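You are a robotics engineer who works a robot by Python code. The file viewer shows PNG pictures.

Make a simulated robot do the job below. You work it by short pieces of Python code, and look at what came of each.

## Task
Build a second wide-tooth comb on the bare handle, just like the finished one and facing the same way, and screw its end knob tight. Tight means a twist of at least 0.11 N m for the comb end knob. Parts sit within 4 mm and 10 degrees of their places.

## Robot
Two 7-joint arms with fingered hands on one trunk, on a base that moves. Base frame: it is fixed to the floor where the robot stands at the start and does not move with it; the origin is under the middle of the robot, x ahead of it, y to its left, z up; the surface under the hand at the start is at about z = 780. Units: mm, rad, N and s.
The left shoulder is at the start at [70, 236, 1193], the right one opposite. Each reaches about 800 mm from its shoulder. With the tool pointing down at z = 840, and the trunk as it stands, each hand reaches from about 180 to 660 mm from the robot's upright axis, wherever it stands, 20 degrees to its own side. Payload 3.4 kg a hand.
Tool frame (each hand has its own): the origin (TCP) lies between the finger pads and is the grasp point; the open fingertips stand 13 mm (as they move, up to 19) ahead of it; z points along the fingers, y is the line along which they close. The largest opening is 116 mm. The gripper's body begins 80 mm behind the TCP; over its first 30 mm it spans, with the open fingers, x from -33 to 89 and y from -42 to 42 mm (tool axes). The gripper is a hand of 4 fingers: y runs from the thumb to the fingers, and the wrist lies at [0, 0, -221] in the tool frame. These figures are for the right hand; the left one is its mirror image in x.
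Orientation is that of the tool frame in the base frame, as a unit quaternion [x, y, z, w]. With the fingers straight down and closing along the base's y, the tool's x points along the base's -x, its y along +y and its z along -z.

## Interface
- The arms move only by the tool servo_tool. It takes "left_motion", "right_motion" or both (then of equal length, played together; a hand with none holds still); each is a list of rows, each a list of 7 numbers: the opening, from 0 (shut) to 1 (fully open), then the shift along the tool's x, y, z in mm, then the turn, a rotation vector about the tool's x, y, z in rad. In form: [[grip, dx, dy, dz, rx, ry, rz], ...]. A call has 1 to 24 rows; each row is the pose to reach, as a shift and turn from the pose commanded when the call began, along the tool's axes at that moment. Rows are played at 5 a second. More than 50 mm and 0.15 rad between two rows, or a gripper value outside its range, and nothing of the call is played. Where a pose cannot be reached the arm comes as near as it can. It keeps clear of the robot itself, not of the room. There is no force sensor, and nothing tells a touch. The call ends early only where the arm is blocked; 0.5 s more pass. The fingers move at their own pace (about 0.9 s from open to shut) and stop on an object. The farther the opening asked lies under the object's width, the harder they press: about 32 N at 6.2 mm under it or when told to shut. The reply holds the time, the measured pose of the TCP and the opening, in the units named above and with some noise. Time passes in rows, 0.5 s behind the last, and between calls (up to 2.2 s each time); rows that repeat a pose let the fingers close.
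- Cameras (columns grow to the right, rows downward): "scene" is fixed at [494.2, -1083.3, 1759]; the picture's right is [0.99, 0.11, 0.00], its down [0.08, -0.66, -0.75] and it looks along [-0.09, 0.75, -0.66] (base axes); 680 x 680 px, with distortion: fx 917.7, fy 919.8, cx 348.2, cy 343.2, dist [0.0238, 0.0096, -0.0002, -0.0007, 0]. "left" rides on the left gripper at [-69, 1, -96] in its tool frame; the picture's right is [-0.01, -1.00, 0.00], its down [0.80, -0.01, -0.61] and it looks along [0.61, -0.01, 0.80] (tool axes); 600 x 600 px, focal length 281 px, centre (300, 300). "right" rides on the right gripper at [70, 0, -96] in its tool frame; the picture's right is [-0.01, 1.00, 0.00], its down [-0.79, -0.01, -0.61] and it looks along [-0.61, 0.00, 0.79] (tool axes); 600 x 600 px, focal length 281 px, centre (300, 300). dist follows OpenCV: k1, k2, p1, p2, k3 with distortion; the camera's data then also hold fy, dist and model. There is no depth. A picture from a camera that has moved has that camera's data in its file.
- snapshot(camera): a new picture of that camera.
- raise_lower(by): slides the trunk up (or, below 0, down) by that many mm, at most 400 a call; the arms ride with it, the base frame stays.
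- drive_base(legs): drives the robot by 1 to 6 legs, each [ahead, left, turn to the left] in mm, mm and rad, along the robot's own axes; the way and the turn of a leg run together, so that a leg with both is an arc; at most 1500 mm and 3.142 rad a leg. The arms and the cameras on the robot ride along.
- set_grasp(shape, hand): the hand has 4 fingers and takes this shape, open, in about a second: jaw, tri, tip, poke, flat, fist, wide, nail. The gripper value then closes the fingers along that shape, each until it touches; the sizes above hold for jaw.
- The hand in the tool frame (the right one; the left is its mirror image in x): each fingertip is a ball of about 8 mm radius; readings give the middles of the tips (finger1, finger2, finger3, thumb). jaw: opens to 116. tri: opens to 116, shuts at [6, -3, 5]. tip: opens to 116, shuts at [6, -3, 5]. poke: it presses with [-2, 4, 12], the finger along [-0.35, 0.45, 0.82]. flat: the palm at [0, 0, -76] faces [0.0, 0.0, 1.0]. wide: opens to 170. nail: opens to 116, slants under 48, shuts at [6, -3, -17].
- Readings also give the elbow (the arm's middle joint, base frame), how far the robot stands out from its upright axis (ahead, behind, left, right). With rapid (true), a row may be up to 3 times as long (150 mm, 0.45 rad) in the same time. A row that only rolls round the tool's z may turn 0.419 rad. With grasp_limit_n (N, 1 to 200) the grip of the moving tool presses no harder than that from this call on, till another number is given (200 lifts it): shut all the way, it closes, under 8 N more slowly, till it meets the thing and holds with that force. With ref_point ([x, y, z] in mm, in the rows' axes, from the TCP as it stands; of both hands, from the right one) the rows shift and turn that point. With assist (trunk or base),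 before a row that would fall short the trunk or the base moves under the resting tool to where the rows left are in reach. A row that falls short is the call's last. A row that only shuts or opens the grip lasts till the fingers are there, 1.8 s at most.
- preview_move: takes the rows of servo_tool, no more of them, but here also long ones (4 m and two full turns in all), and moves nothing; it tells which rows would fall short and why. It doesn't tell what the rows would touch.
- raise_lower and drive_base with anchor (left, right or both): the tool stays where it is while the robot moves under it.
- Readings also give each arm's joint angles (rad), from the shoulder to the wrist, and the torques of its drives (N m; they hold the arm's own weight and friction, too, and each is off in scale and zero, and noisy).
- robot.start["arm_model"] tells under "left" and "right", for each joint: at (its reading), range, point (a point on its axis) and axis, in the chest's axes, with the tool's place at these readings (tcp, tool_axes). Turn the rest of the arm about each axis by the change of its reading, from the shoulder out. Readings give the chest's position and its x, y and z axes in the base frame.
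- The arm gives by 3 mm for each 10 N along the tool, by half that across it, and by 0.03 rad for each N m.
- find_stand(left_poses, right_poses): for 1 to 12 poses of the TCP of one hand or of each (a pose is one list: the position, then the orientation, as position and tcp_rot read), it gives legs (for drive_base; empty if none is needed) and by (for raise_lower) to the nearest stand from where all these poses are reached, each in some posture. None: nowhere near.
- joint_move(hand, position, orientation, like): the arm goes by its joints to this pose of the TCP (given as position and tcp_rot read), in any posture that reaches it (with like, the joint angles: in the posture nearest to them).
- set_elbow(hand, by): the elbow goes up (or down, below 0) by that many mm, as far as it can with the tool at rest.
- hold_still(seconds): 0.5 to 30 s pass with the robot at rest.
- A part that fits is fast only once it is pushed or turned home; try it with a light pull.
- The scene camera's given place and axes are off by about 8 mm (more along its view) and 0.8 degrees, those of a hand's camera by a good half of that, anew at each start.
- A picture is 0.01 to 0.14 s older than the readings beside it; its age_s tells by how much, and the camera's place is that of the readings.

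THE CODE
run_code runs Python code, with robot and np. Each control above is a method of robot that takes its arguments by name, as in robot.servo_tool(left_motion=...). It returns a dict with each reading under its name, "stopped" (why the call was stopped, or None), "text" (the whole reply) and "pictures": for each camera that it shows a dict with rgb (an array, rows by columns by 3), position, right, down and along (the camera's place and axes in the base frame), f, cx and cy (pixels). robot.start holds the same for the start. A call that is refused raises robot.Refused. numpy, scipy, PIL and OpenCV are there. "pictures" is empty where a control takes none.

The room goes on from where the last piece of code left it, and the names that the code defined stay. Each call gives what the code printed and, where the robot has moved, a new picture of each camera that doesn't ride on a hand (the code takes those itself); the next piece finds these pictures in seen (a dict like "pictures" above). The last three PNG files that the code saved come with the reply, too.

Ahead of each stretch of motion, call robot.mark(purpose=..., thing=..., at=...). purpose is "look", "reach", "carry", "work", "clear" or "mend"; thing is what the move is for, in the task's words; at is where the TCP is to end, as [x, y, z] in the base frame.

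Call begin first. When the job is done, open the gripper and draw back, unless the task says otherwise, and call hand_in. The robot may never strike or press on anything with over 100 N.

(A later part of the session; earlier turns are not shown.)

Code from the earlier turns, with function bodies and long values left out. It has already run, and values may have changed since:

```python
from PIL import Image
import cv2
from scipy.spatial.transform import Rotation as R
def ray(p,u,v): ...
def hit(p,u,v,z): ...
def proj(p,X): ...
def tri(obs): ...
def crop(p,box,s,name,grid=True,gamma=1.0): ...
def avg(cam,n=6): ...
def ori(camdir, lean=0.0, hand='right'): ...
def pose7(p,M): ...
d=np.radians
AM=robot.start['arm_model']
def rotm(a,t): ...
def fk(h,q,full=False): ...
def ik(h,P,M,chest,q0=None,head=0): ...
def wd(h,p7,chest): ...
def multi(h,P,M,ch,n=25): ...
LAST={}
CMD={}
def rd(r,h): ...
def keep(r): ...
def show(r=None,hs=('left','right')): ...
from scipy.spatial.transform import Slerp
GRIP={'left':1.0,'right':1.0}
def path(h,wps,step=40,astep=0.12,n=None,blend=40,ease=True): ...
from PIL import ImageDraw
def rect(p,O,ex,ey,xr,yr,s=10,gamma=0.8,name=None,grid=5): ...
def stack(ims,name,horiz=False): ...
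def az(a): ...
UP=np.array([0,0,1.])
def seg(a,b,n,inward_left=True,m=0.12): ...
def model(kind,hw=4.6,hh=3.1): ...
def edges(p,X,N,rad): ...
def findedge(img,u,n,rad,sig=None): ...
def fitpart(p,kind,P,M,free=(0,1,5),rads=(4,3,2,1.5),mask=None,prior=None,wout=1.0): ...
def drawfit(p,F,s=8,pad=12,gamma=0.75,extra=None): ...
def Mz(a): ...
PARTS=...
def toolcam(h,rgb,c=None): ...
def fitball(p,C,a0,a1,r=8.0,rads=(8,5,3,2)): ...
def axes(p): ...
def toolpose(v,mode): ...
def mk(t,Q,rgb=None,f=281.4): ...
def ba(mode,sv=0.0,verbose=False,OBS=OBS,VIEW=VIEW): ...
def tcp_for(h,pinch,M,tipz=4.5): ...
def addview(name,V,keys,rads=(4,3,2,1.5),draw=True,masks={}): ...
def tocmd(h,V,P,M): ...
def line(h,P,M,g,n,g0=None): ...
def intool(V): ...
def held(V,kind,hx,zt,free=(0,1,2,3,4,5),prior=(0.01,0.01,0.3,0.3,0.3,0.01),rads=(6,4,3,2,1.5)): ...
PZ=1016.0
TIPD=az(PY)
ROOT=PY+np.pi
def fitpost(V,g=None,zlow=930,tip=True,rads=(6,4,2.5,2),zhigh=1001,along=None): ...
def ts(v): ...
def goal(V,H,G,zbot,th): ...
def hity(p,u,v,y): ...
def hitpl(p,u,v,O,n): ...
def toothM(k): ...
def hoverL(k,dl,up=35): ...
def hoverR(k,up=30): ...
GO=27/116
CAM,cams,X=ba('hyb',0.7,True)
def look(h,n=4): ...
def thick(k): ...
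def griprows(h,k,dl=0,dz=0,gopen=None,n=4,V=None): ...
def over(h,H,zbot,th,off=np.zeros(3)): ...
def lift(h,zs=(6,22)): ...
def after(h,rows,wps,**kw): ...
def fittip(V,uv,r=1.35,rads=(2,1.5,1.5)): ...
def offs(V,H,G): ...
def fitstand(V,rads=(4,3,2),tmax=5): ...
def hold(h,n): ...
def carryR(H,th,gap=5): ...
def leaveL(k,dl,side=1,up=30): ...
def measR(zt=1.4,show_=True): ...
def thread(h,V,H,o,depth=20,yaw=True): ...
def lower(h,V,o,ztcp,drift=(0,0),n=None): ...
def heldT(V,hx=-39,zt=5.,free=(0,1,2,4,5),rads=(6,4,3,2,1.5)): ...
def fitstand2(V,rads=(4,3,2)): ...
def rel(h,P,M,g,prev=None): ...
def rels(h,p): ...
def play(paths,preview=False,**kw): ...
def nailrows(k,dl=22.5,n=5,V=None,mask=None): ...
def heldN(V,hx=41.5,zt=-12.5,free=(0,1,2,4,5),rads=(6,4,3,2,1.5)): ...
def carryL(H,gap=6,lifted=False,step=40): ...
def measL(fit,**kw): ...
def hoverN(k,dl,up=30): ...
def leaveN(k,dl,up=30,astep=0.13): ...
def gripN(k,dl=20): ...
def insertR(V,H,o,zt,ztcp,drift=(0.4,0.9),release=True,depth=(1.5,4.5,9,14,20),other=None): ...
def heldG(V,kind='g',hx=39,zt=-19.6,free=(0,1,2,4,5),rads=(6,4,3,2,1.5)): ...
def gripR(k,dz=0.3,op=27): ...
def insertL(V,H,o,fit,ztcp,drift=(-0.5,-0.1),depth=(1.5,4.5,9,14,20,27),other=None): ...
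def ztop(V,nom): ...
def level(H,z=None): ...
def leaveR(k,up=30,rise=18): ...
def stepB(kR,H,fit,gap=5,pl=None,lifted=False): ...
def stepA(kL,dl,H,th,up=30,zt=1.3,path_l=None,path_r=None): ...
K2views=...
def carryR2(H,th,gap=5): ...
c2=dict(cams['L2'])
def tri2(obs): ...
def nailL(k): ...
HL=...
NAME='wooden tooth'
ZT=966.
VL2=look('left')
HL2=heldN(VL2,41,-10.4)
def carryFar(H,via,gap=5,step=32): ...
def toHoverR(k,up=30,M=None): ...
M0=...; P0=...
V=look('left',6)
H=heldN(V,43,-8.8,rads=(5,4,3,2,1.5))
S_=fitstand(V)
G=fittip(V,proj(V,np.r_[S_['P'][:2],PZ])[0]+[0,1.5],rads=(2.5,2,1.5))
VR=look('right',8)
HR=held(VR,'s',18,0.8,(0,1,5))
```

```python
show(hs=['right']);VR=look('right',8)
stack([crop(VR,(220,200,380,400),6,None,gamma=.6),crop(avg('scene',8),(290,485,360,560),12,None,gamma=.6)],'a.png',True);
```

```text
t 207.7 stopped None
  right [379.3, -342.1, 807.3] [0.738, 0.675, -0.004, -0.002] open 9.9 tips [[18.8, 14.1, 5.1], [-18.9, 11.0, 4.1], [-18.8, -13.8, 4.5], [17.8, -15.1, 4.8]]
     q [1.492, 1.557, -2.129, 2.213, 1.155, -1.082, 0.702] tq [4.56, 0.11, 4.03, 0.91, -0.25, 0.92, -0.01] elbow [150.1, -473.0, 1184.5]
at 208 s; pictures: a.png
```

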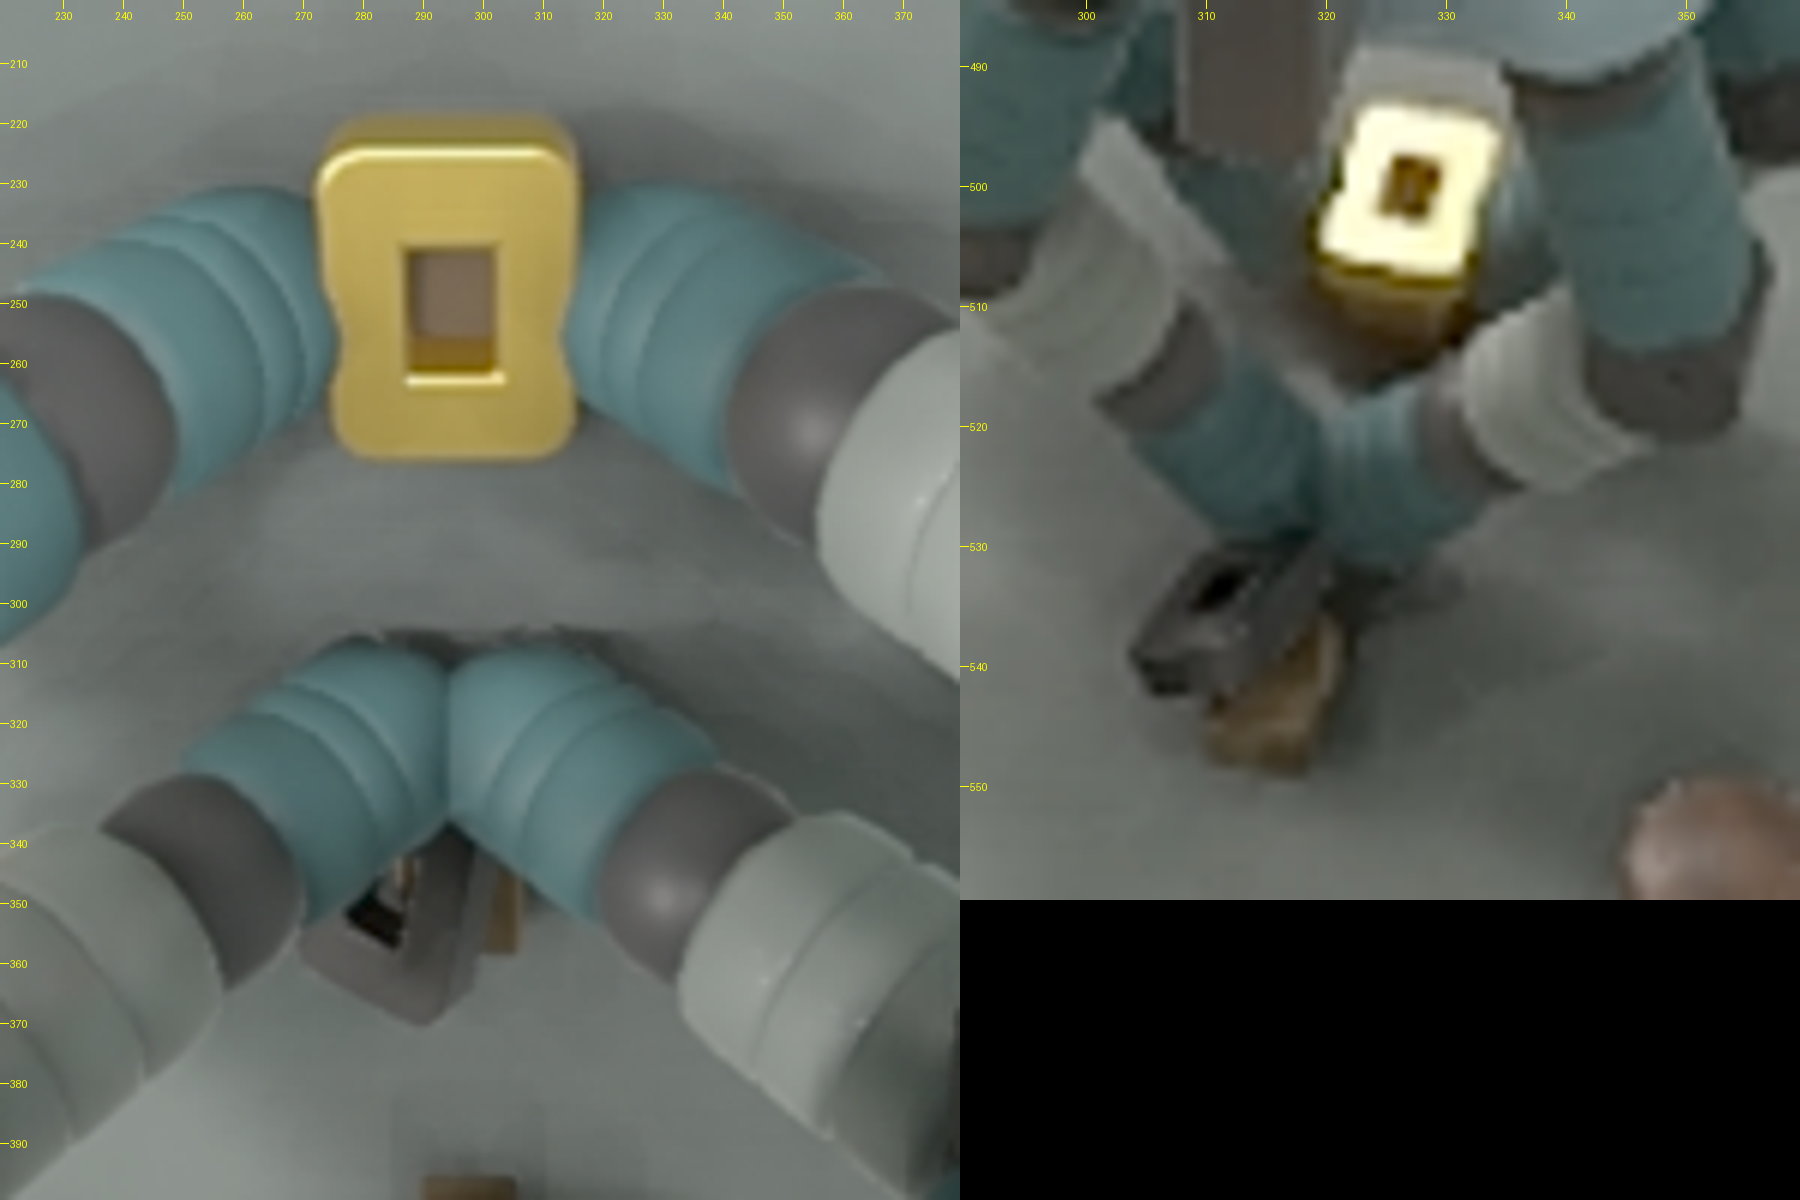

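```python
print('towel',tri([(cams['sc'],600,229),(c2,17,272)]))
for z in (800,830,860): print(z,hit(cams['sc'],600,229,z).round(0),hit(c2,17,272,z).round(0),hit(c2,5,252,z).round(0))
NAME='yellow spacer';ZT=983.
robot.mark(purpose='carry',thing=NAME,at=[498.,50.,ZT])
VR=look('right');HR=held(VR,'s',19,0.8,(0,1,5));print(HR['P'],HR['uv'])
P0,M0=CMD['left']
play({'right':lift('right',(4,12,22)),'left':[(P0+TIPD*z/25+[0,0,z],M0,GO) for z in (10,28,45)]})
VR2=look('right',8);HR2=held(VR2,'s',19,0.8,(0,1,5));print(HR2['P'],HR2['uv'],HR2['rms'],LAST['right_opening'],LAST['right_fingertips'])
stack([crop(VR2,(220,200,380,400),6,None,gamma=.6),crop(avg('scene',8),(290,485,360,560),12,None,gamma=.6)],'a.png',True);
```

```text
towel (array([809.909, 441.471, 789.168]), [array([  8.5, -12.2]), array([ 22.8, -24.2])])
800 [788. 381. 800.] [835. 458. 800.] [831. 438. 800.]
830 [779. 335. 830.] [798. 443. 830.] [795. 425. 830.]
860 [770. 289. 860.] [761. 427. 860.] [758. 413. 860.]
[19.647 -0.367  0.8  ] [294.58  251.502]
right t 209.3 at [ 379.1 -342.1  826.6] err [ 1.4 -1.3 -1.7] rot [-0.008 -0.001  0.008] open 11.8
left t 209.3 at [ 495.9   23.1 1014.8] err [0.8 0.4 2. ] rot [-0.001  0.004 -0.005] open 27.0
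[19.656 -0.275  0.8  ] [294.819 251.479] 0.19919225577333535 11.8 [[19.0, 13.1, 4.9], [-18.4, 4.7, 0.8], [-19.1, -7.4, 1.8], [17.5, -13.2, 4.2]]
at 209 s; pictures: scene, a.png
```

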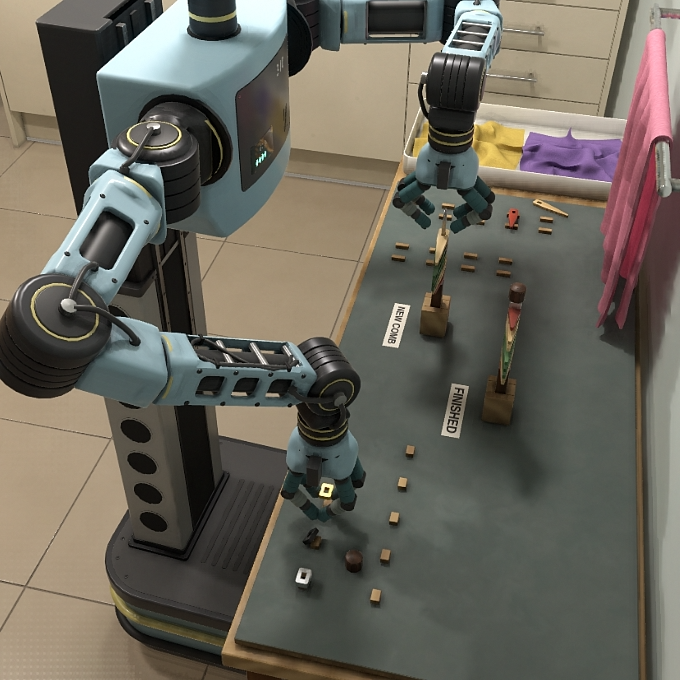

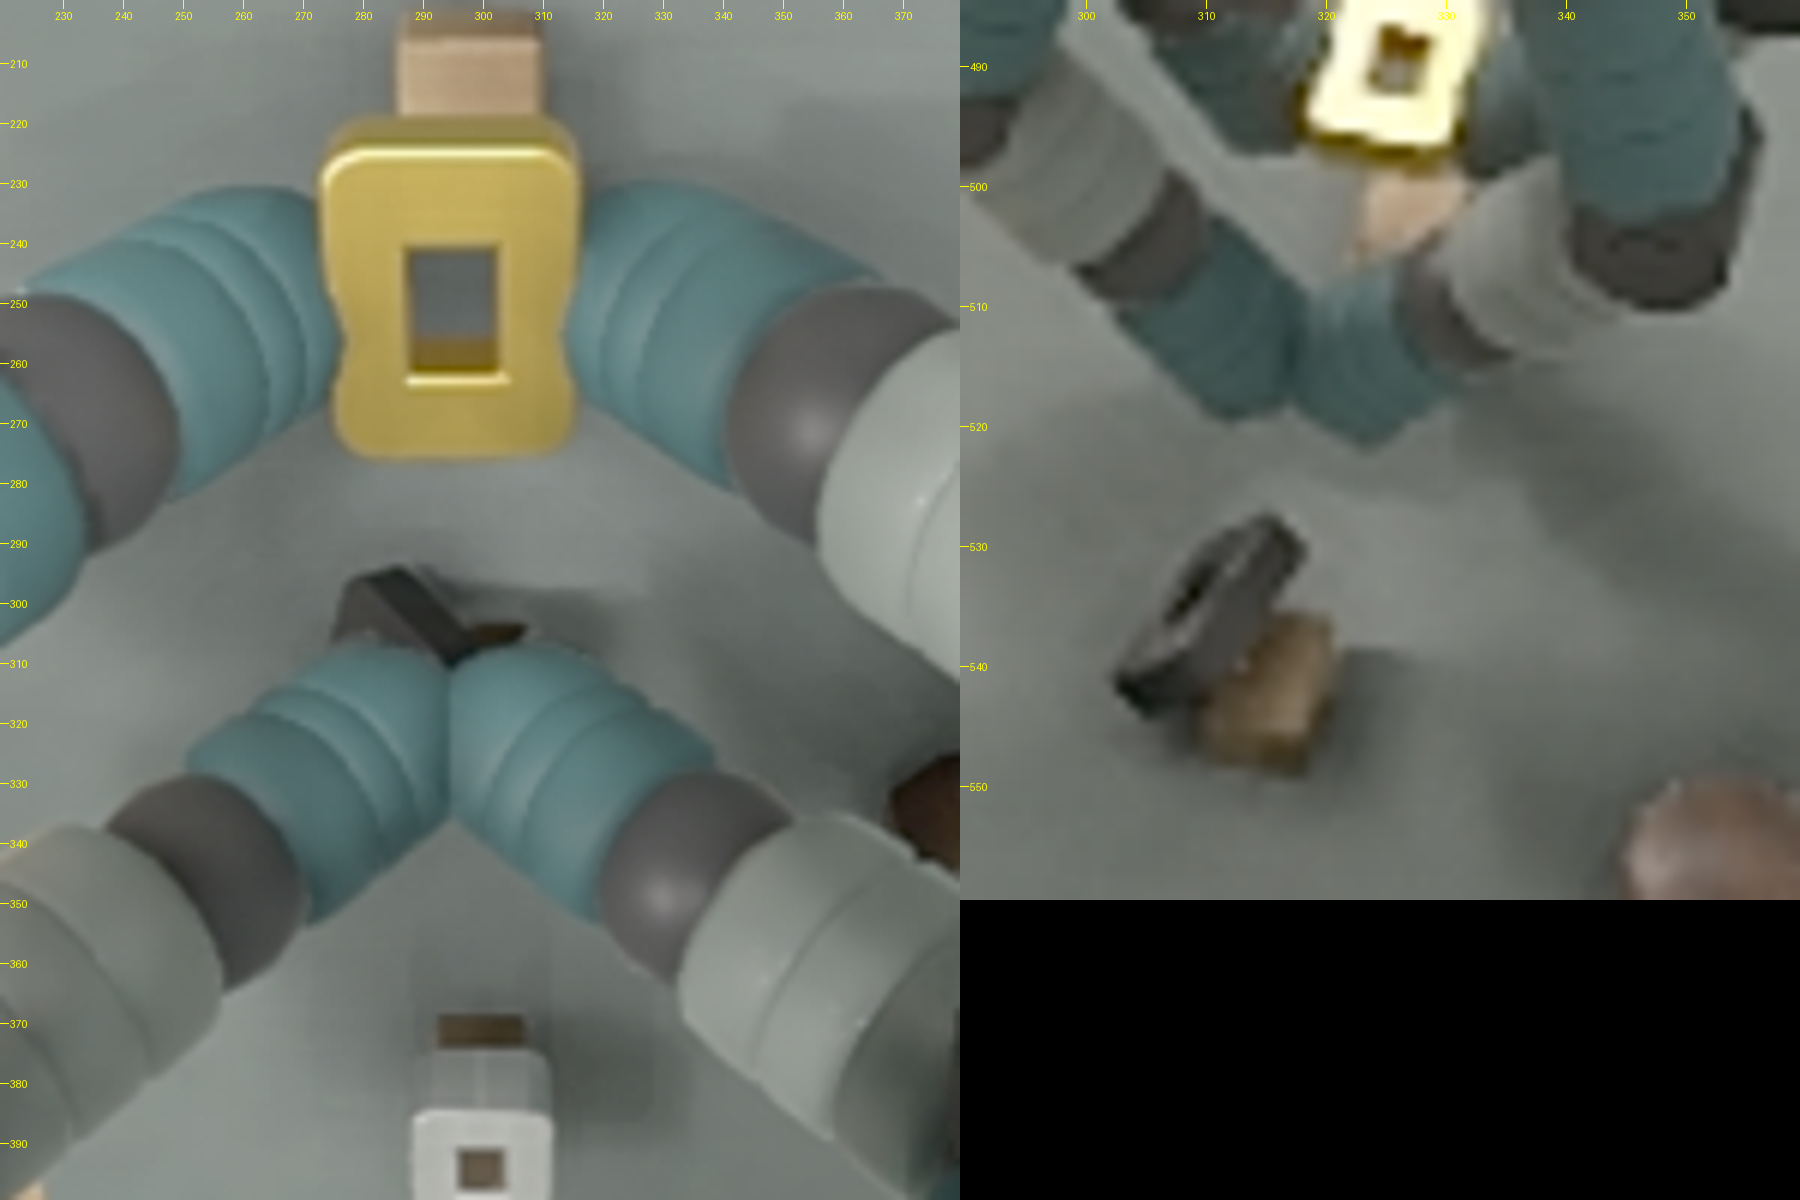

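```python
P0,M0=CMD['left'];Ph,Mh=hoverN('wE',22.5,36)
pl=path('left',[([P0[0]+3,P0[1]+8,1032],M0,GO),([530,140,1030],ori(ROOT+0.2,0,'left'),GO),(Ph+[-25,-30,55],Mh,GO),(Ph,Mh,GO)],blend=22,step=40,astep=0.135)
V,H,S_,G=stepA(None,0,HR2,6,zt=0.8,path_l=pl,path_r=carryR2(HR2,6));show(hs=['left'])
VL=look('left');crop(VL,(0,0,600,600),1.6,'b.png',gamma=.7);
```

```text
every row is in reach
left t 213.9 at [712.4 436.9 815.9] err [1.1 1.5 0.1] rot [ 0.002 -0.001  0.002] open 27.0
right t 213.9 at [ 496.9   48.4 1028.4] err [-3.2 -0.8 -0.6] rot [-0.001 -0.001  0.008] open 11.7
held [19.66  0.    0.8 ] yaw 0.003 rms 0.15 | off stand [  0.32  -0.85 186.06] off shaft [ 0.32 -0.87 11.06]
t 213.9 stopped None
  left [712.4, 436.9, 815.9] [0.953, -0.304, 0.0, -0.001] open 27.0 tips [[-18.9, 21.1, -16.9], [18.4, 21.0, -18.0], [19.1, -22.3, -17.4], [-18.7, -21.7, -17.5]]
     q [1.211, 1.014, -1.552, 1.056, -1.597, 1.225, 1.148] tq [12.21, 3.16, 4.04, 0.74, -0.14, -0.09, 0.05] elbow [424.5, 461.3, 1143.2]
at 214 s; pictures: scene, a.png, b.png
```

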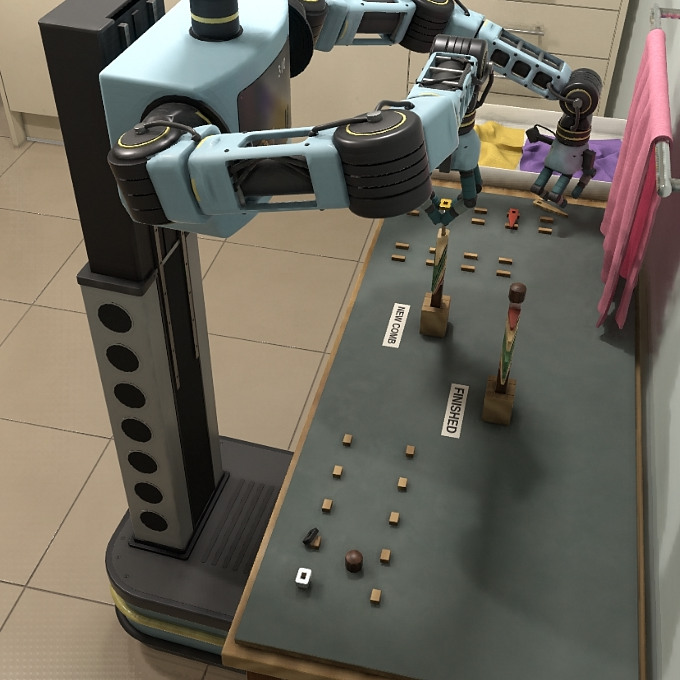

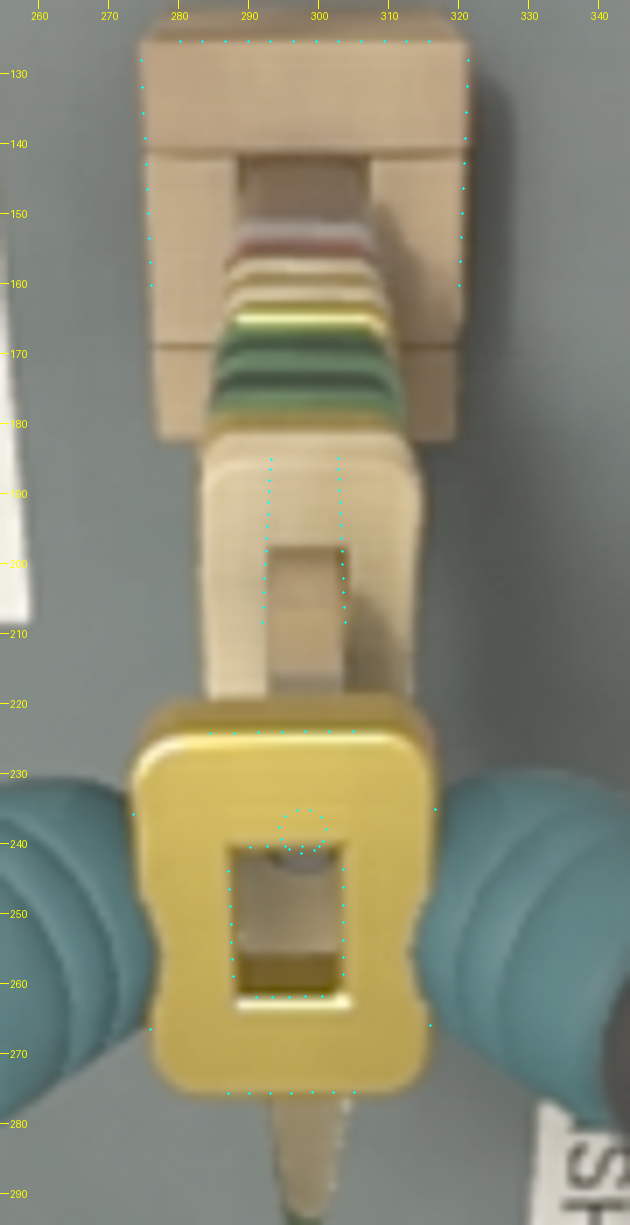

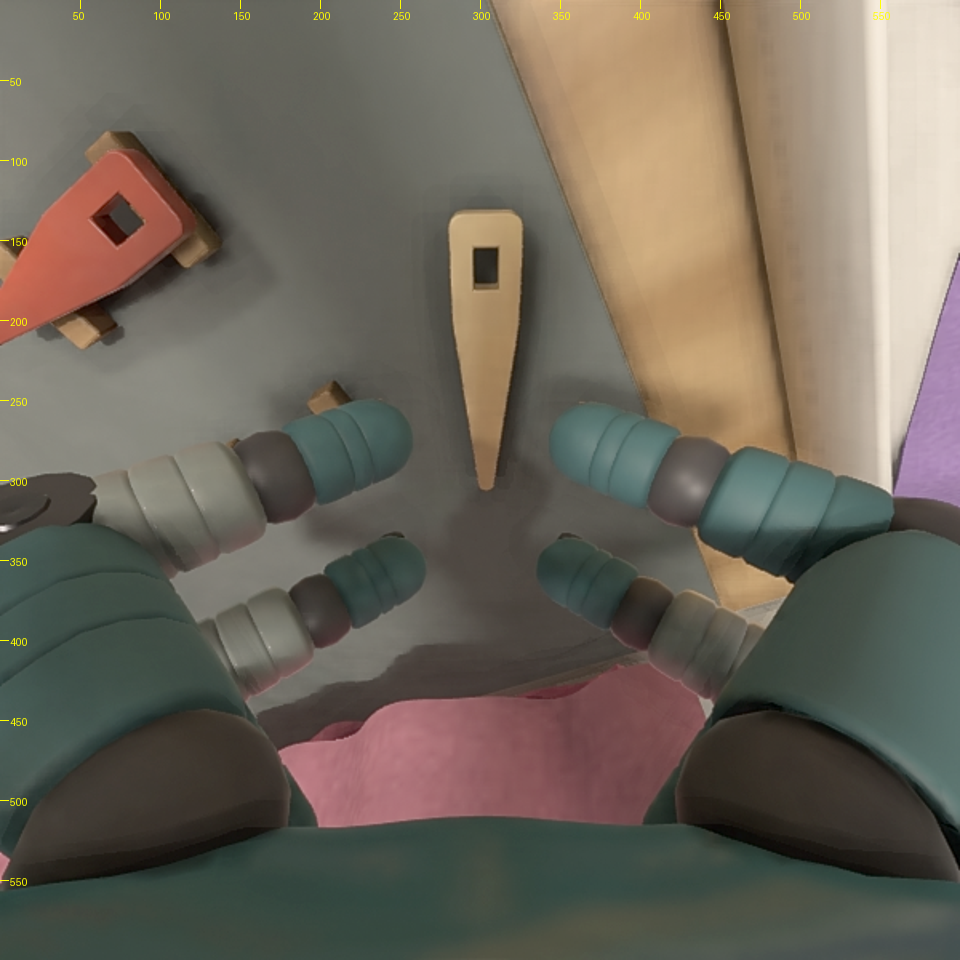

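```python
import inspect
robot.mark(purpose='carry',thing='yellow spacer',at=[500,50,983])
V3=insertR(V,H,(0.3,-0.85),0.8,983,other=lambda:nailL('wE'))
```

```text
right t 215.3 at [ 499.6   48.9 1008.1] err [-0.9 -0.2 -0.9] rot [-0.004 -0.001  0.007] open 10.0
shift px 1.4 rms 0.35 off [  0.23   0.49 165.88]
wE seen [0.3 1.7 0. ] z by size 796.8 yaw -34.3 rms 0.40
right t 217.0 at [499.5  49.7 983. ] err [-0.2  0.2 -1.3] rot [-0.003 -0.003  0.007] open 26.7
left t 217.0 at [712.1 437.2 784.8] err [0.2 0.2 0.5] rot [-0.003 -0.002 -0.001] open 23.6
at 217 s; pictures: scene, b.png, a.png
```

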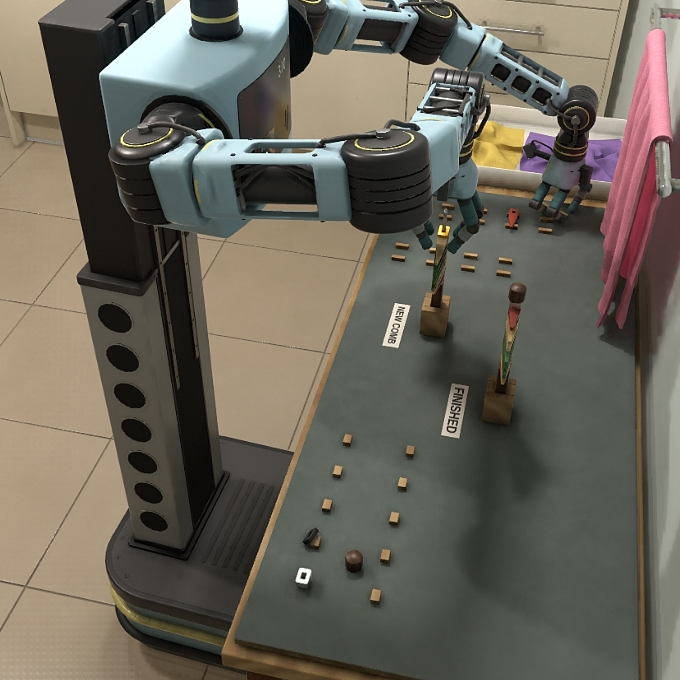

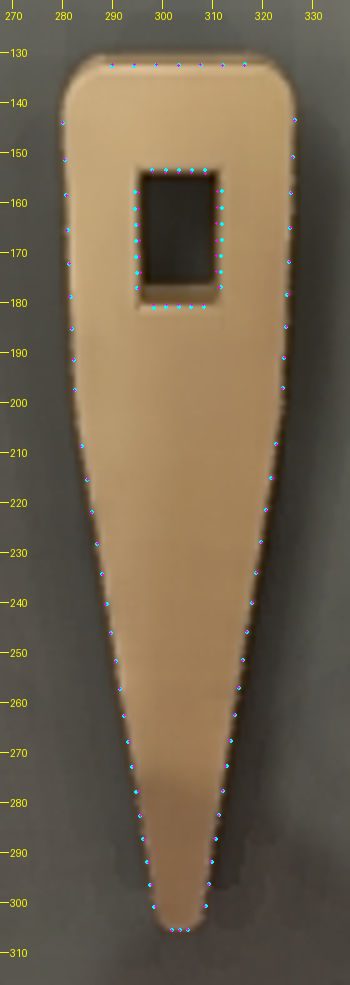

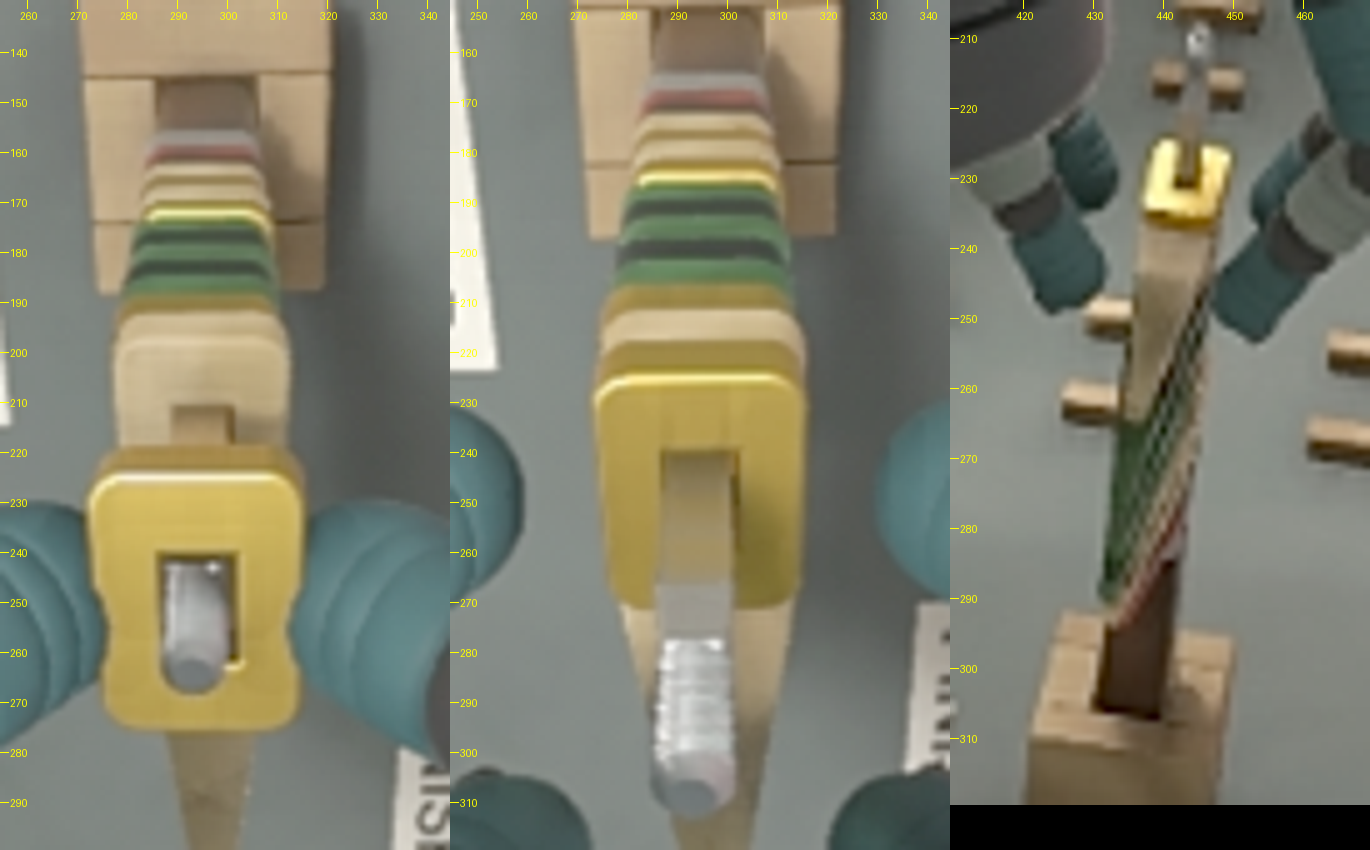

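```python
P0,M0=CMD['left']
robot.mark(purpose='reach',thing='wooden tooth',at=[float(x) for x in P0])
play({'left':[(P0,M0,0.0)]*3},grasp_limit_n=5)
V=look('left',6);H=heldN(V,41.5,-12.5);print(H['P'].round(2),H['M'][:,0].round(3),H['rms'])
H2=heldN(V,43,-8.8);print(H2['P'].round(2),H2['M'][:,0].round(3),H2['rms'])
drawfit(intool(V),H,4,pad=30).save('b.png')
S=avg('scene',12);crop(S,(285,510,385,600),10,'a.png',gamma=.6)
```

```text
left t 218.7 at [713.3 437.4 785.7] err [1.4 0.4 1.4] rot [-0.003 -0.002 -0.001] open 5.0
[-42.     0.3  -11.46] [ 1.    -0.012  0.004] 0.47196482736080503
[-42.76   0.31 -11.21] [ 1.    -0.012 -0.013] 0.5093637859685319
at 220 s; pictures: scene, b.png, a.png
```

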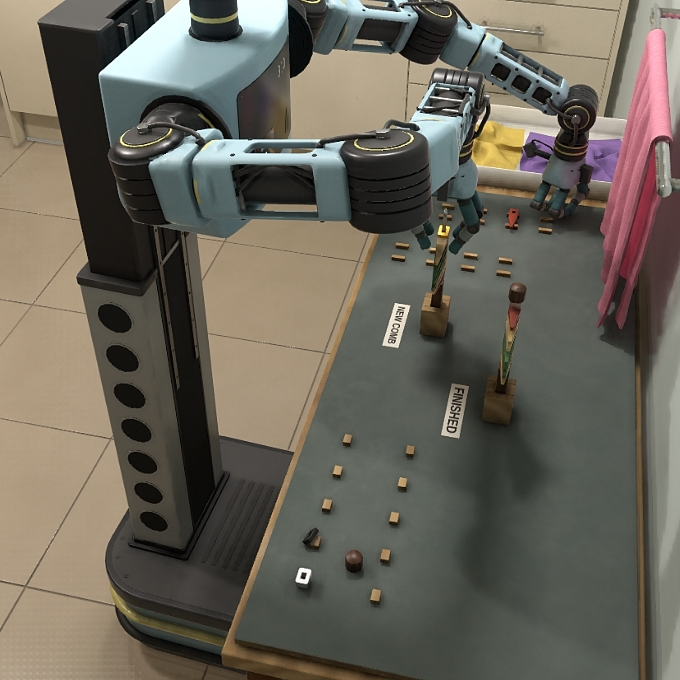

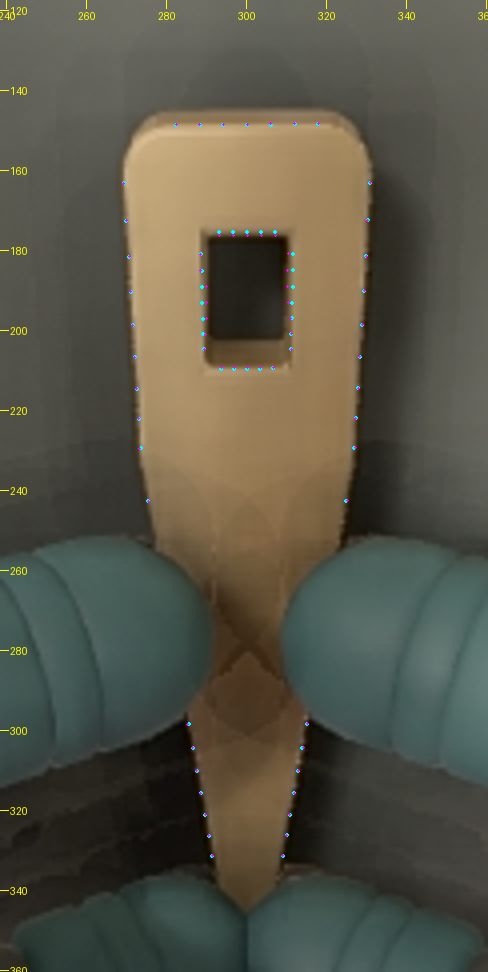

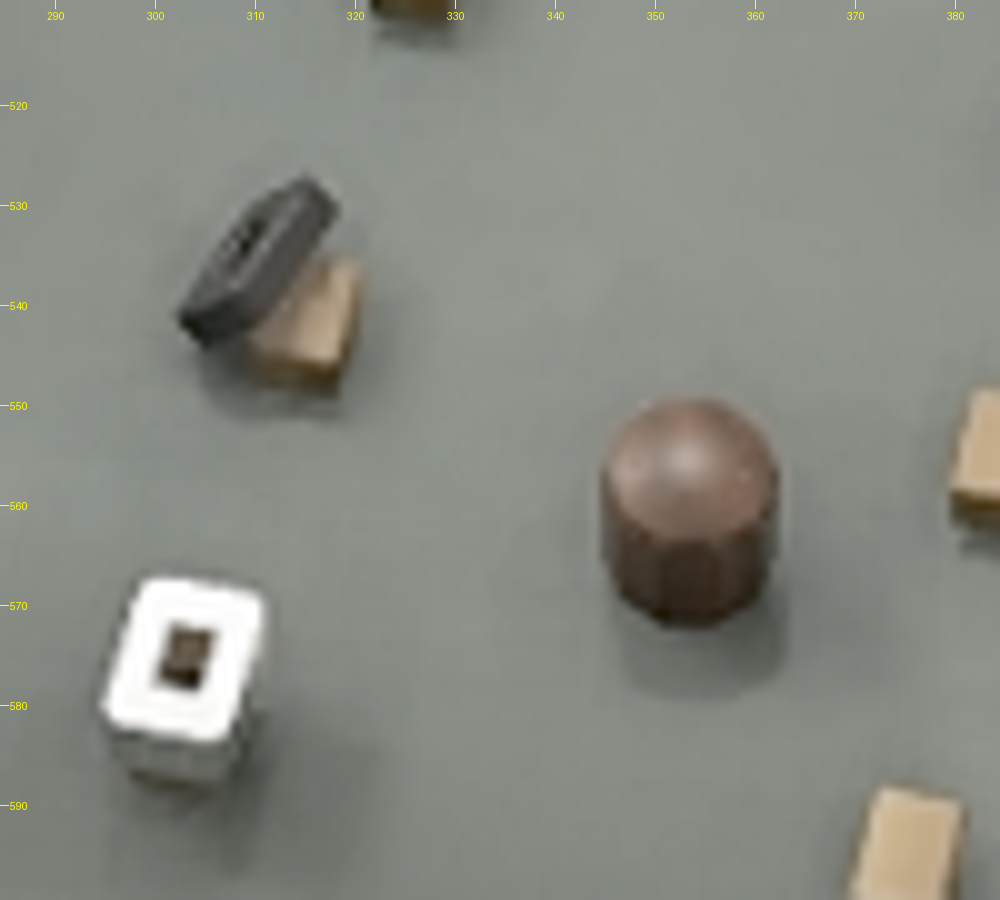

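```python
print(LAST['text'])
print('mat edge',hit(S,258,560,791),hit(S,275,500,791),hit(S,245,610,791))
VR=look('right',8);print(proj(VR,[367,-378,799]))
Image.fromarray(VR['rgb']).save('a.png')
```

```text
t: 218.7
left_position: [713.3, 437.4, 785.7]
left_tcp_rot: [0.955, -0.296, 0.0, 0.001]
left_opening: 5.0
left_shape: nail
left_fingertips: [[-19.7, 11.1, -19.6], [19.1, 6.1, -19.0], [18.7, -6.8, -17.8], [-18.2, -9.7, -19.2]]
left_joint angles: [1.155, 0.951, -1.553, 0.955, -1.581, 1.169, 1.122]
left_joint torques: [10.84, 3.39, 2.67, -0.19, -0.22, 0.1, 0.0]
left_elbow: [430.4, 449.2, 1125.6]
right_position: [499.3, 49.5, 983.0]
right_tcp_rot: [0.741, 0.671, 0.0, 0.002]
right_opening: 27.0
right_shape: tip
right_fingertips: [[19.3, 22.0, 4.1], [-19.6, 21.3, 4.3], [-19.2, -20.7, 4.3], [17.8, -22.2, 5.3]]
right_joint angles: [1.761, 0.143, -1.723, 1.77, 1.728, -1.415, 1.552]
right_joint torques: [10.31, 0.83, 5.52, -1.82, -0.01, 0.13, -0.1]
right_elbow: [432.2, -247.4, 1249.5]
left joints allow a turn about the tool's z of: [4.014, -1.745]
trunk travel left (down, up): [-707.0, 233.0]
robot x, y, heading: [132.1, 51.0, -0.147]
stands out: [572.0, 263.0, 543.0, 303.0]
chest position: [134.9, 48.6, 1201.9]
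chest axes: [[0.9889, -0.1482, -0.0026], [0.1482, 0.989, -0.0011], [0.0027, 0.0007, 1.0]]
mat edge [ 303.087 -412.55   791.   ] [ 307.702 -316.078  791.   ] [ 301.041 -484.434  791.   ]
[[254.197 423.894]]
at 220 s; pictures: a.png
```

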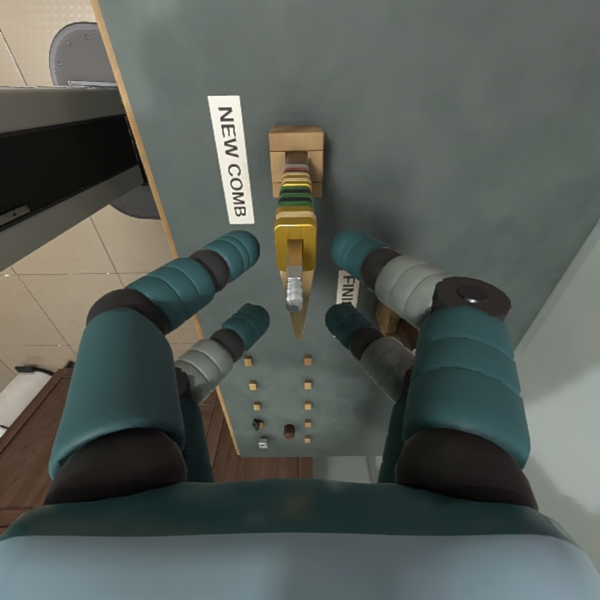

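```python
print(np.array(AM['right']['range']))
chest=np.array([134.9,48.6,1201.9]);head=-0.149
qn=np.array(LAST['right_joint angles'])
def trace(h,poses,q):
    for P,M in poses:
        q,e=ik(h,P,M,chest,q,head)
    Rz=rotm([0,0,1],head);el=chest+Rz@fk(h,q,True)[2][3]
    return q,e,el
for th in (20,30,40,50,55):
    M=ori(d(174.3),d(th));P=tcp_for('right',[367,-378,801],M,4.2)
    ps=[(p,m) for p,m,g in path('right',[([480,-100,1000],CMD['right'][1],GO),(P+[0,0,60],M,GO),(P,M,GO)])]
    q,e,el=trace('right',ps,qn);print(th,q.round(2),round(e,1),el.round(),'wrist',(P-221*M[:,2]).round(),'cam',(P+M@[70,0,-96]).round())
    M2=ori(d(174.6),d(th-55));P2=tcp_for('right',[499.6,69,1020],M2,4.2)
    sl=Slerp([0,1],R.from_matrix([M,M2]));ps=[((1-t)*(P+[0,0,60])+t*P2,sl(t).as_matrix()) for t in np.linspace(0,1,15)]
    q,e,el=trace('right',ps,q);print('   spine',q.round(2),round(e,1),el.round())
# wireframe of the leaning spacer in the scene picture
def outline(n=6,r=3.):
    o=[]
    for cx,cy,a0 in((8,5,0),(-8,5,90),(-8,-5,180),(8,-5,270)):
        for a in np.radians(np.linspace(a0,a0+90,n)): o.append((cx+r*np.cos(a),cy+r*np.sin(a)))
    return np.array(o)
def wire(p,P,M,box,s,th=5.5,im=None,col=(0,255,255),gamma=.55):
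    im=im or crop(p,box,s,None,gamma=gamma);dr=ImageDraw.Draw(im);o=outline();sl=np.array([(-4.5,-3),(4.5,-3),(4.5,3),(-4.5,3)])
    for X,c in((np.c_[o,0*o[:,0]],col),(np.c_[o,0*o[:,0]-th],(255,0,255)),(np.c_[sl,0*sl[:,0]],col)):
        u=(proj(p,P+X@M.T)-box[:2]+0.5)*s;dr.line([tuple(x) for x in np.vstack([u,u[:1]])],fill=c)
    return im
def leanpose(along,tilt,yaw=-95.7):
    # pedestal's -x top edge is the prop; returns the top face's middle and axes
    t=az(d(yaw));s=np.cross(UP,t);a=d(tilt);w=s*np.cos(a)+UP*np.sin(a);n=np.cross(t,w)
    edge=np.array([376.7,-382.0,799.4])-6*s;low=edge-w*(8.2/np.sin(a))
    return low+8*w+5.5*n+along*t,np.stack([t,w,n],1)
ims=[]
for al,tl in((-3,55),(-4,50),(-4,62)):
    P,M=leanpose(al,tl);print(P.round(1),M[:,2].round(2));ims.append(wire(S,P,M,(296,520,326,555),16))
stack(ims,'a.png',True)
print(proj(S,PARTS['w1'][1]))
```

```text
[[-1.152  2.967]
 [-0.401  2.566]
 [-2.566  2.566]
 [ 0.035  2.513]
 [-2.862  2.862]
 [-2.007  2.007]
 [-3.002  3.002]]
20 [-0.32 -0.16  0.68  2.29  0.31 -1.67 -2.23] 0.0 [ 107. -158.  936.] wrist [ 308. -372. 1019.] cam [ 285. -370.  878.]
   spine [ 1.43 -0.13 -1.38  0.96  1.9  -1.96 -0.42] 0.0 [ 439. -169. 1172.]
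30 [-0.3  -0.35  0.83  2.32  0.41 -1.54 -2.45] 0.0 [ 120. -111.  944.] wrist [ 271. -368. 1006.] cam [ 273. -369.  862.]
   spine [ 1.37 -0.08 -1.25  1.18  1.68 -1.96 -0.31] 0.0 [ 438. -185. 1157.]
40 [-0.46 -0.35  0.84  2.32  0.68 -1.33 -2.5 ] 0.0 [  80. -105.  957.] wrist [ 237. -365.  986.] cam [ 264. -368.  845.]
   spine [ 1.33 -0.04 -1.19  1.37  1.51 -1.96 -0.22] 0.0 [ 436. -195. 1147.]
50 [-0.6  -0.34  0.83  2.27  0.96 -1.11 -2.62] 0.0 [  46. -103.  972.] wrist [ 207. -362.  960.] cam [ 258. -367.  826.]
   spine [ 1.3  -0.01 -1.18  1.54  1.36 -1.96 -0.15] 0.0 [ 434. -202. 1141.]
55 [-0.68 -0.3   0.79  2.23  1.13 -0.98 -2.7 ] 0.0 [  25. -110.  982.] wrist [ 194. -361.  946.] cam [ 256. -367.  817.]
   spine [ 1.29 -0.   -1.18  1.62  1.29 -1.96 -0.11] 0.0 [ 434. -205. 1139.]
[ 365.4 -377.9  800.9] [-0.82  0.08  0.57]
[ 365.2 -376.8  800.9] [-0.76  0.08  0.64]
[ 365.7 -376.9  800.8] [-0.88  0.09  0.47]
[[307.771 577.002]]
at 220 s; pictures: a.png
```

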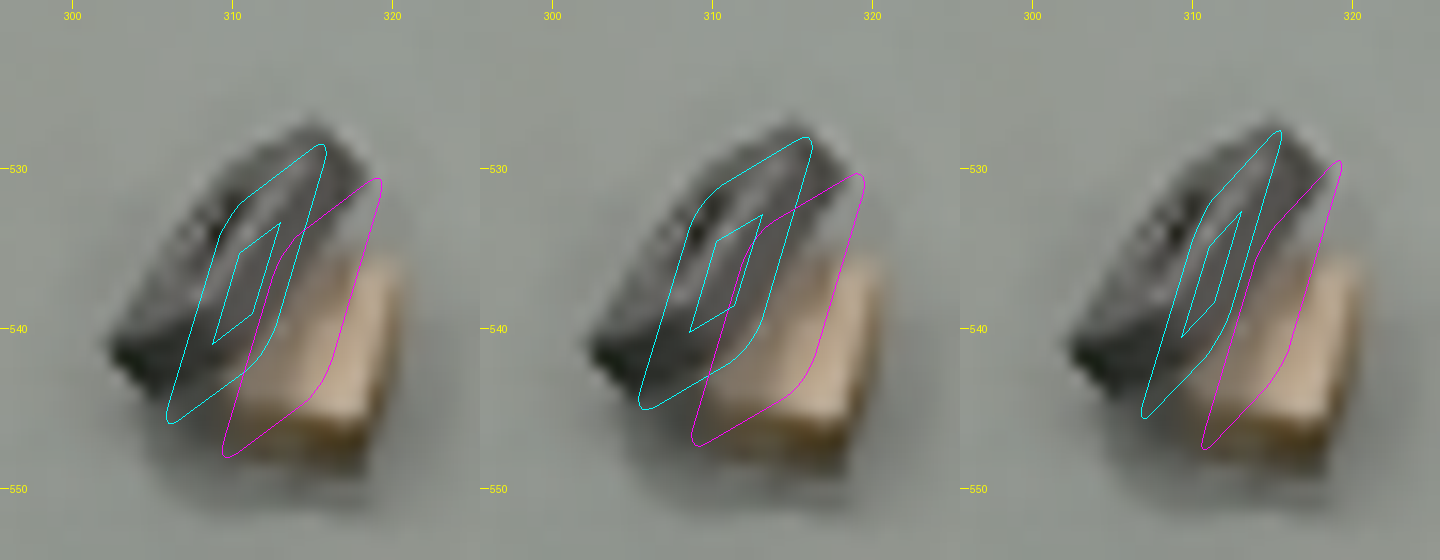

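```python
print(type(cams), list(cams.keys()) if isinstance(cams,dict) else len(cams))
S=avg('scene',16)
S2=dict(S);S2['cx']=S['cx']-4.7;S2['cy']=S['cy']-1.7
def box8(c,sz,yaw):
    M=Mz(d(yaw));return np.array([c+M@(np.array([a,b,z])*sz/2) for z in(1,-1) for a,b in((-1,-1),(1,-1),(1,1),(-1,1))])
def leanpose2(x,y,tilt,yaw):
    t=az(d(yaw));s=np.cross(UP,t);a=d(tilt);w=s*np.cos(a)+UP*np.sin(a);n=np.cross(t,w)
    P=np.array([x,y,791.2+8*np.sin(a)+5.5*np.cos(a)]);return P,np.stack([t,w,n],1)
# silhouette fit
img=S['rgb'].astype(float);box=(296,520,326,555);s=8
sub=np.array(Image.fromarray(S['rgb']).crop(box).resize((30*s,35*s),Image.BICUBIC)).astype(float)
g=sub.mean(2);bg=np.median(g[:20]);dark=np.clip((bg*0.80-g)/(bg*0.15)+0.5,0,1)*(sub[...,0]-sub[...,2]<14)
def sil(x):
    P,M=leanpose2(*x);o=outline();X=np.vstack([np.c_[o,0*o[:,0]],np.c_[o,0*o[:,0]-5.5]])
    u=(proj(S2,P+X@M.T)-box[:2]+0.5)*s;m=np.zeros(g.shape,np.uint8);cv2.fillConvexPoly(m,np.round(cv2.convexHull(u.astype(np.float32))[:,0]*16).astype(np.int32),255,cv2.LINE_AA,4);return m/255.
from scipy.optimize import minimize
best=min((minimize(lambda x:np.sum((sil(x)-dark)**2),[366,-378,t,y],method='Nelder-Mead',options=dict(initial_simplex=np.vstack([[366,-378,t,y],np.array([366,-378,t,y])+np.diag([2,2,8,8])]))) for t in(45,55,65) for y in(-96,-110)),key=lambda r:r.fun)
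print(best.x,best.fun);P,M=leanpose2(*best.x)
im=wire(S2,P,M,box,20);dr=ImageDraw.Draw(im);u=(proj(S2,box8(np.array([376.7,-382,795.3]),np.array([16,12,8.2]),-95.7))-box[:2]+.5)*20;dr.line([tuple(x) for x in u[[0,1,2,3,0]]],fill=(255,255,0))
VR=look('right',12);uv=proj(VR,P)[0];b2=(int(uv[0])-12,int(uv[1])-12,int(uv[0])+16,int(uv[1])+26)
stack([im,Image.fromarray((dark*255).astype(np.uint8)).resize((600,700)).convert('RGB'),wire(VR,P,M,b2,18)],'a.png',True)
```

```text
<class 'dict'> ['sc', 'L0', 'R0', 'L1', 'R1', 'L2', 'R2', 'R3', 'Rg', 'L5', 'R5']
[ 368.072 -375.72    49.265 -111.972] 7885.975007523085
at 220 s; pictures: a.png
```

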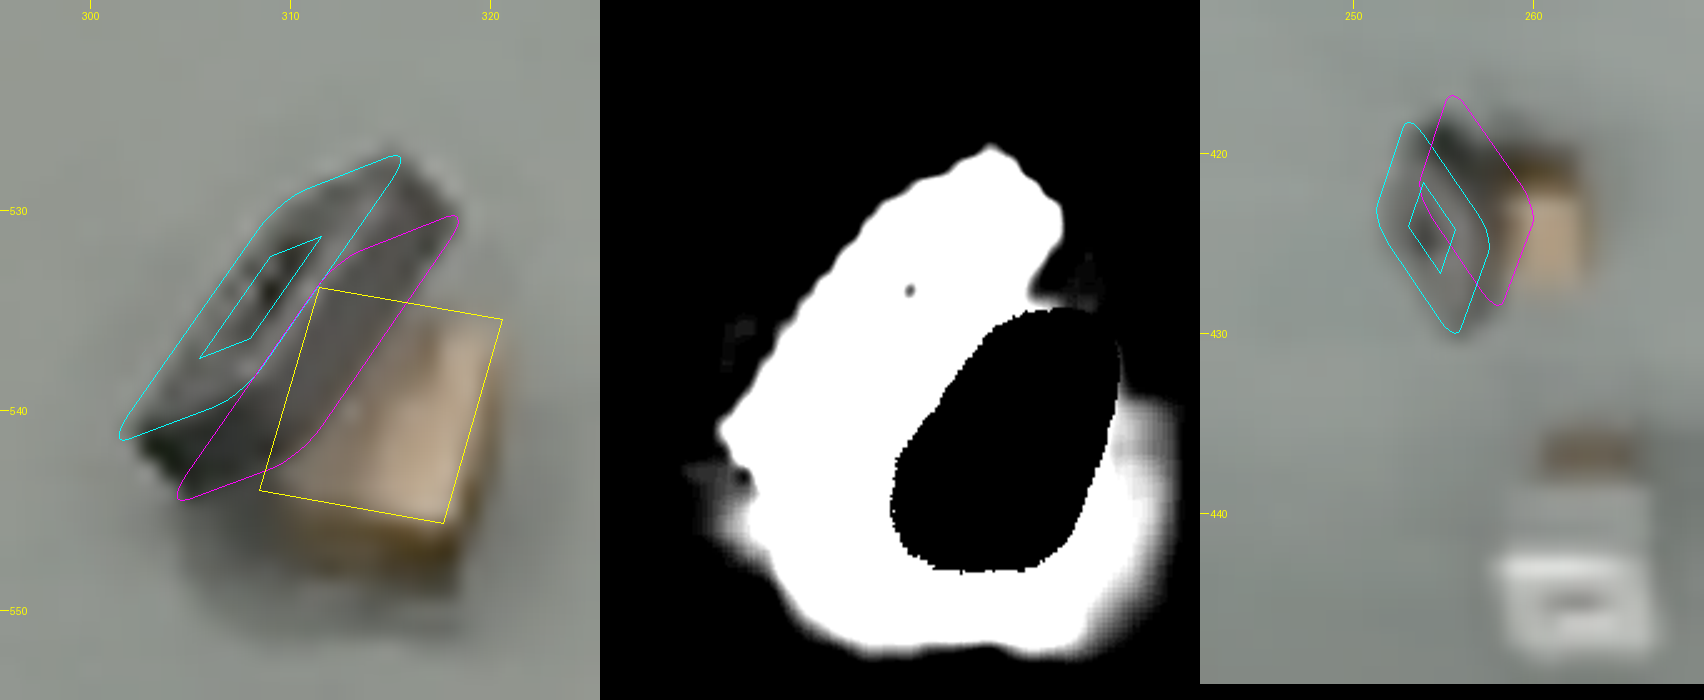

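```python
K2P,K2M=leanpose2(368.0,-375.8,50,-112)
def prev(h,poses):
    rows=rels(h,[(p,m,GRIP[h]) for p,m in poses]);t=robot.preview_move(**{h+'_motion':rows})['text'];print(t[:900].split('\nleft_position')[0]);print('--')
for th in(30,40,50):
    M=ori(d(158),d(th));P=tcp_for('right',K2P-2.75*K2M[:,2]+[0,0,3],M,4.2);Ph=P+[0,0,22]-M[:,2]*18
    P0,M0=CMD['right'];M2=ori(d(174.6),d(th-50));P2=tcp_for('right',[499.6,69,1024],M2,4.2)
    Mm=Slerp([0,1],R.from_matrix([M0,M]))(0.6).as_matrix()
    print(th);prev('right',[(P0+TIPD*75+[0,0,18],M0),(np.array([445,-220,915.]),Mm),(Ph+[12,10,30],M),(Ph,M),(P,M),(P+[0,0,25],M),(P+[40,20,70],M),(np.array([470,-130,990.]),M2),(P2,M2),(P2-[0,0,30],M2)])
```

```text
30
right hand would fall short: row 3, 4, 5, 6, 7, 8 (row 3: joint 4 at its end (1 is at the shoulder); short by 159.0 mm and 0.541 rad; another posture of the arm reaches the last pose; with assist the robot looks for a place from which the rows are in reach)
right fingertips at the last pose, as now bent (base frame): [[500.0, 91.0, 993.0], [536.0, 87.0, 980.0], [532.0, 45.0, 980.0], [497.0, 47.0, 992.0]]
--
40
right hand would fall short: row 2, 3, 4, 5, 6, 7, 8 (row 2: joint 4 at its end (1 is at the shoulder); short by 21.0 mm and 0.087 rad; another posture of the arm reaches the last pose; with assist the robot looks for a place from which the rows are in reach)
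right fingertips at the last pose, as now bent (base frame): [[500.0, 91.0, 993.0], [537.0, 87.0, 987.0], [534.0, 45.0, 987.0], [497.0, 47.0, 992.0]]
--
50
right hand would fall short: row 2, 3, 4, 5, 6, 7, 8 (row 2: joint 4 at its end (1 is at the shoulder); short by 31.0 mm and 0.14 rad; another posture of the arm reaches the last pose; with assist the robot looks for a place from which the rows are in reach)
right fingertips at the last pose, as now bent (base frame): [[500.0, 91.0, 993.0], [538.0, 87.0, 993.0], [534.0, 45.0, 993.0], [497.0, 47.0, 992.0]]
--
at 220 s; pictures: scene
```

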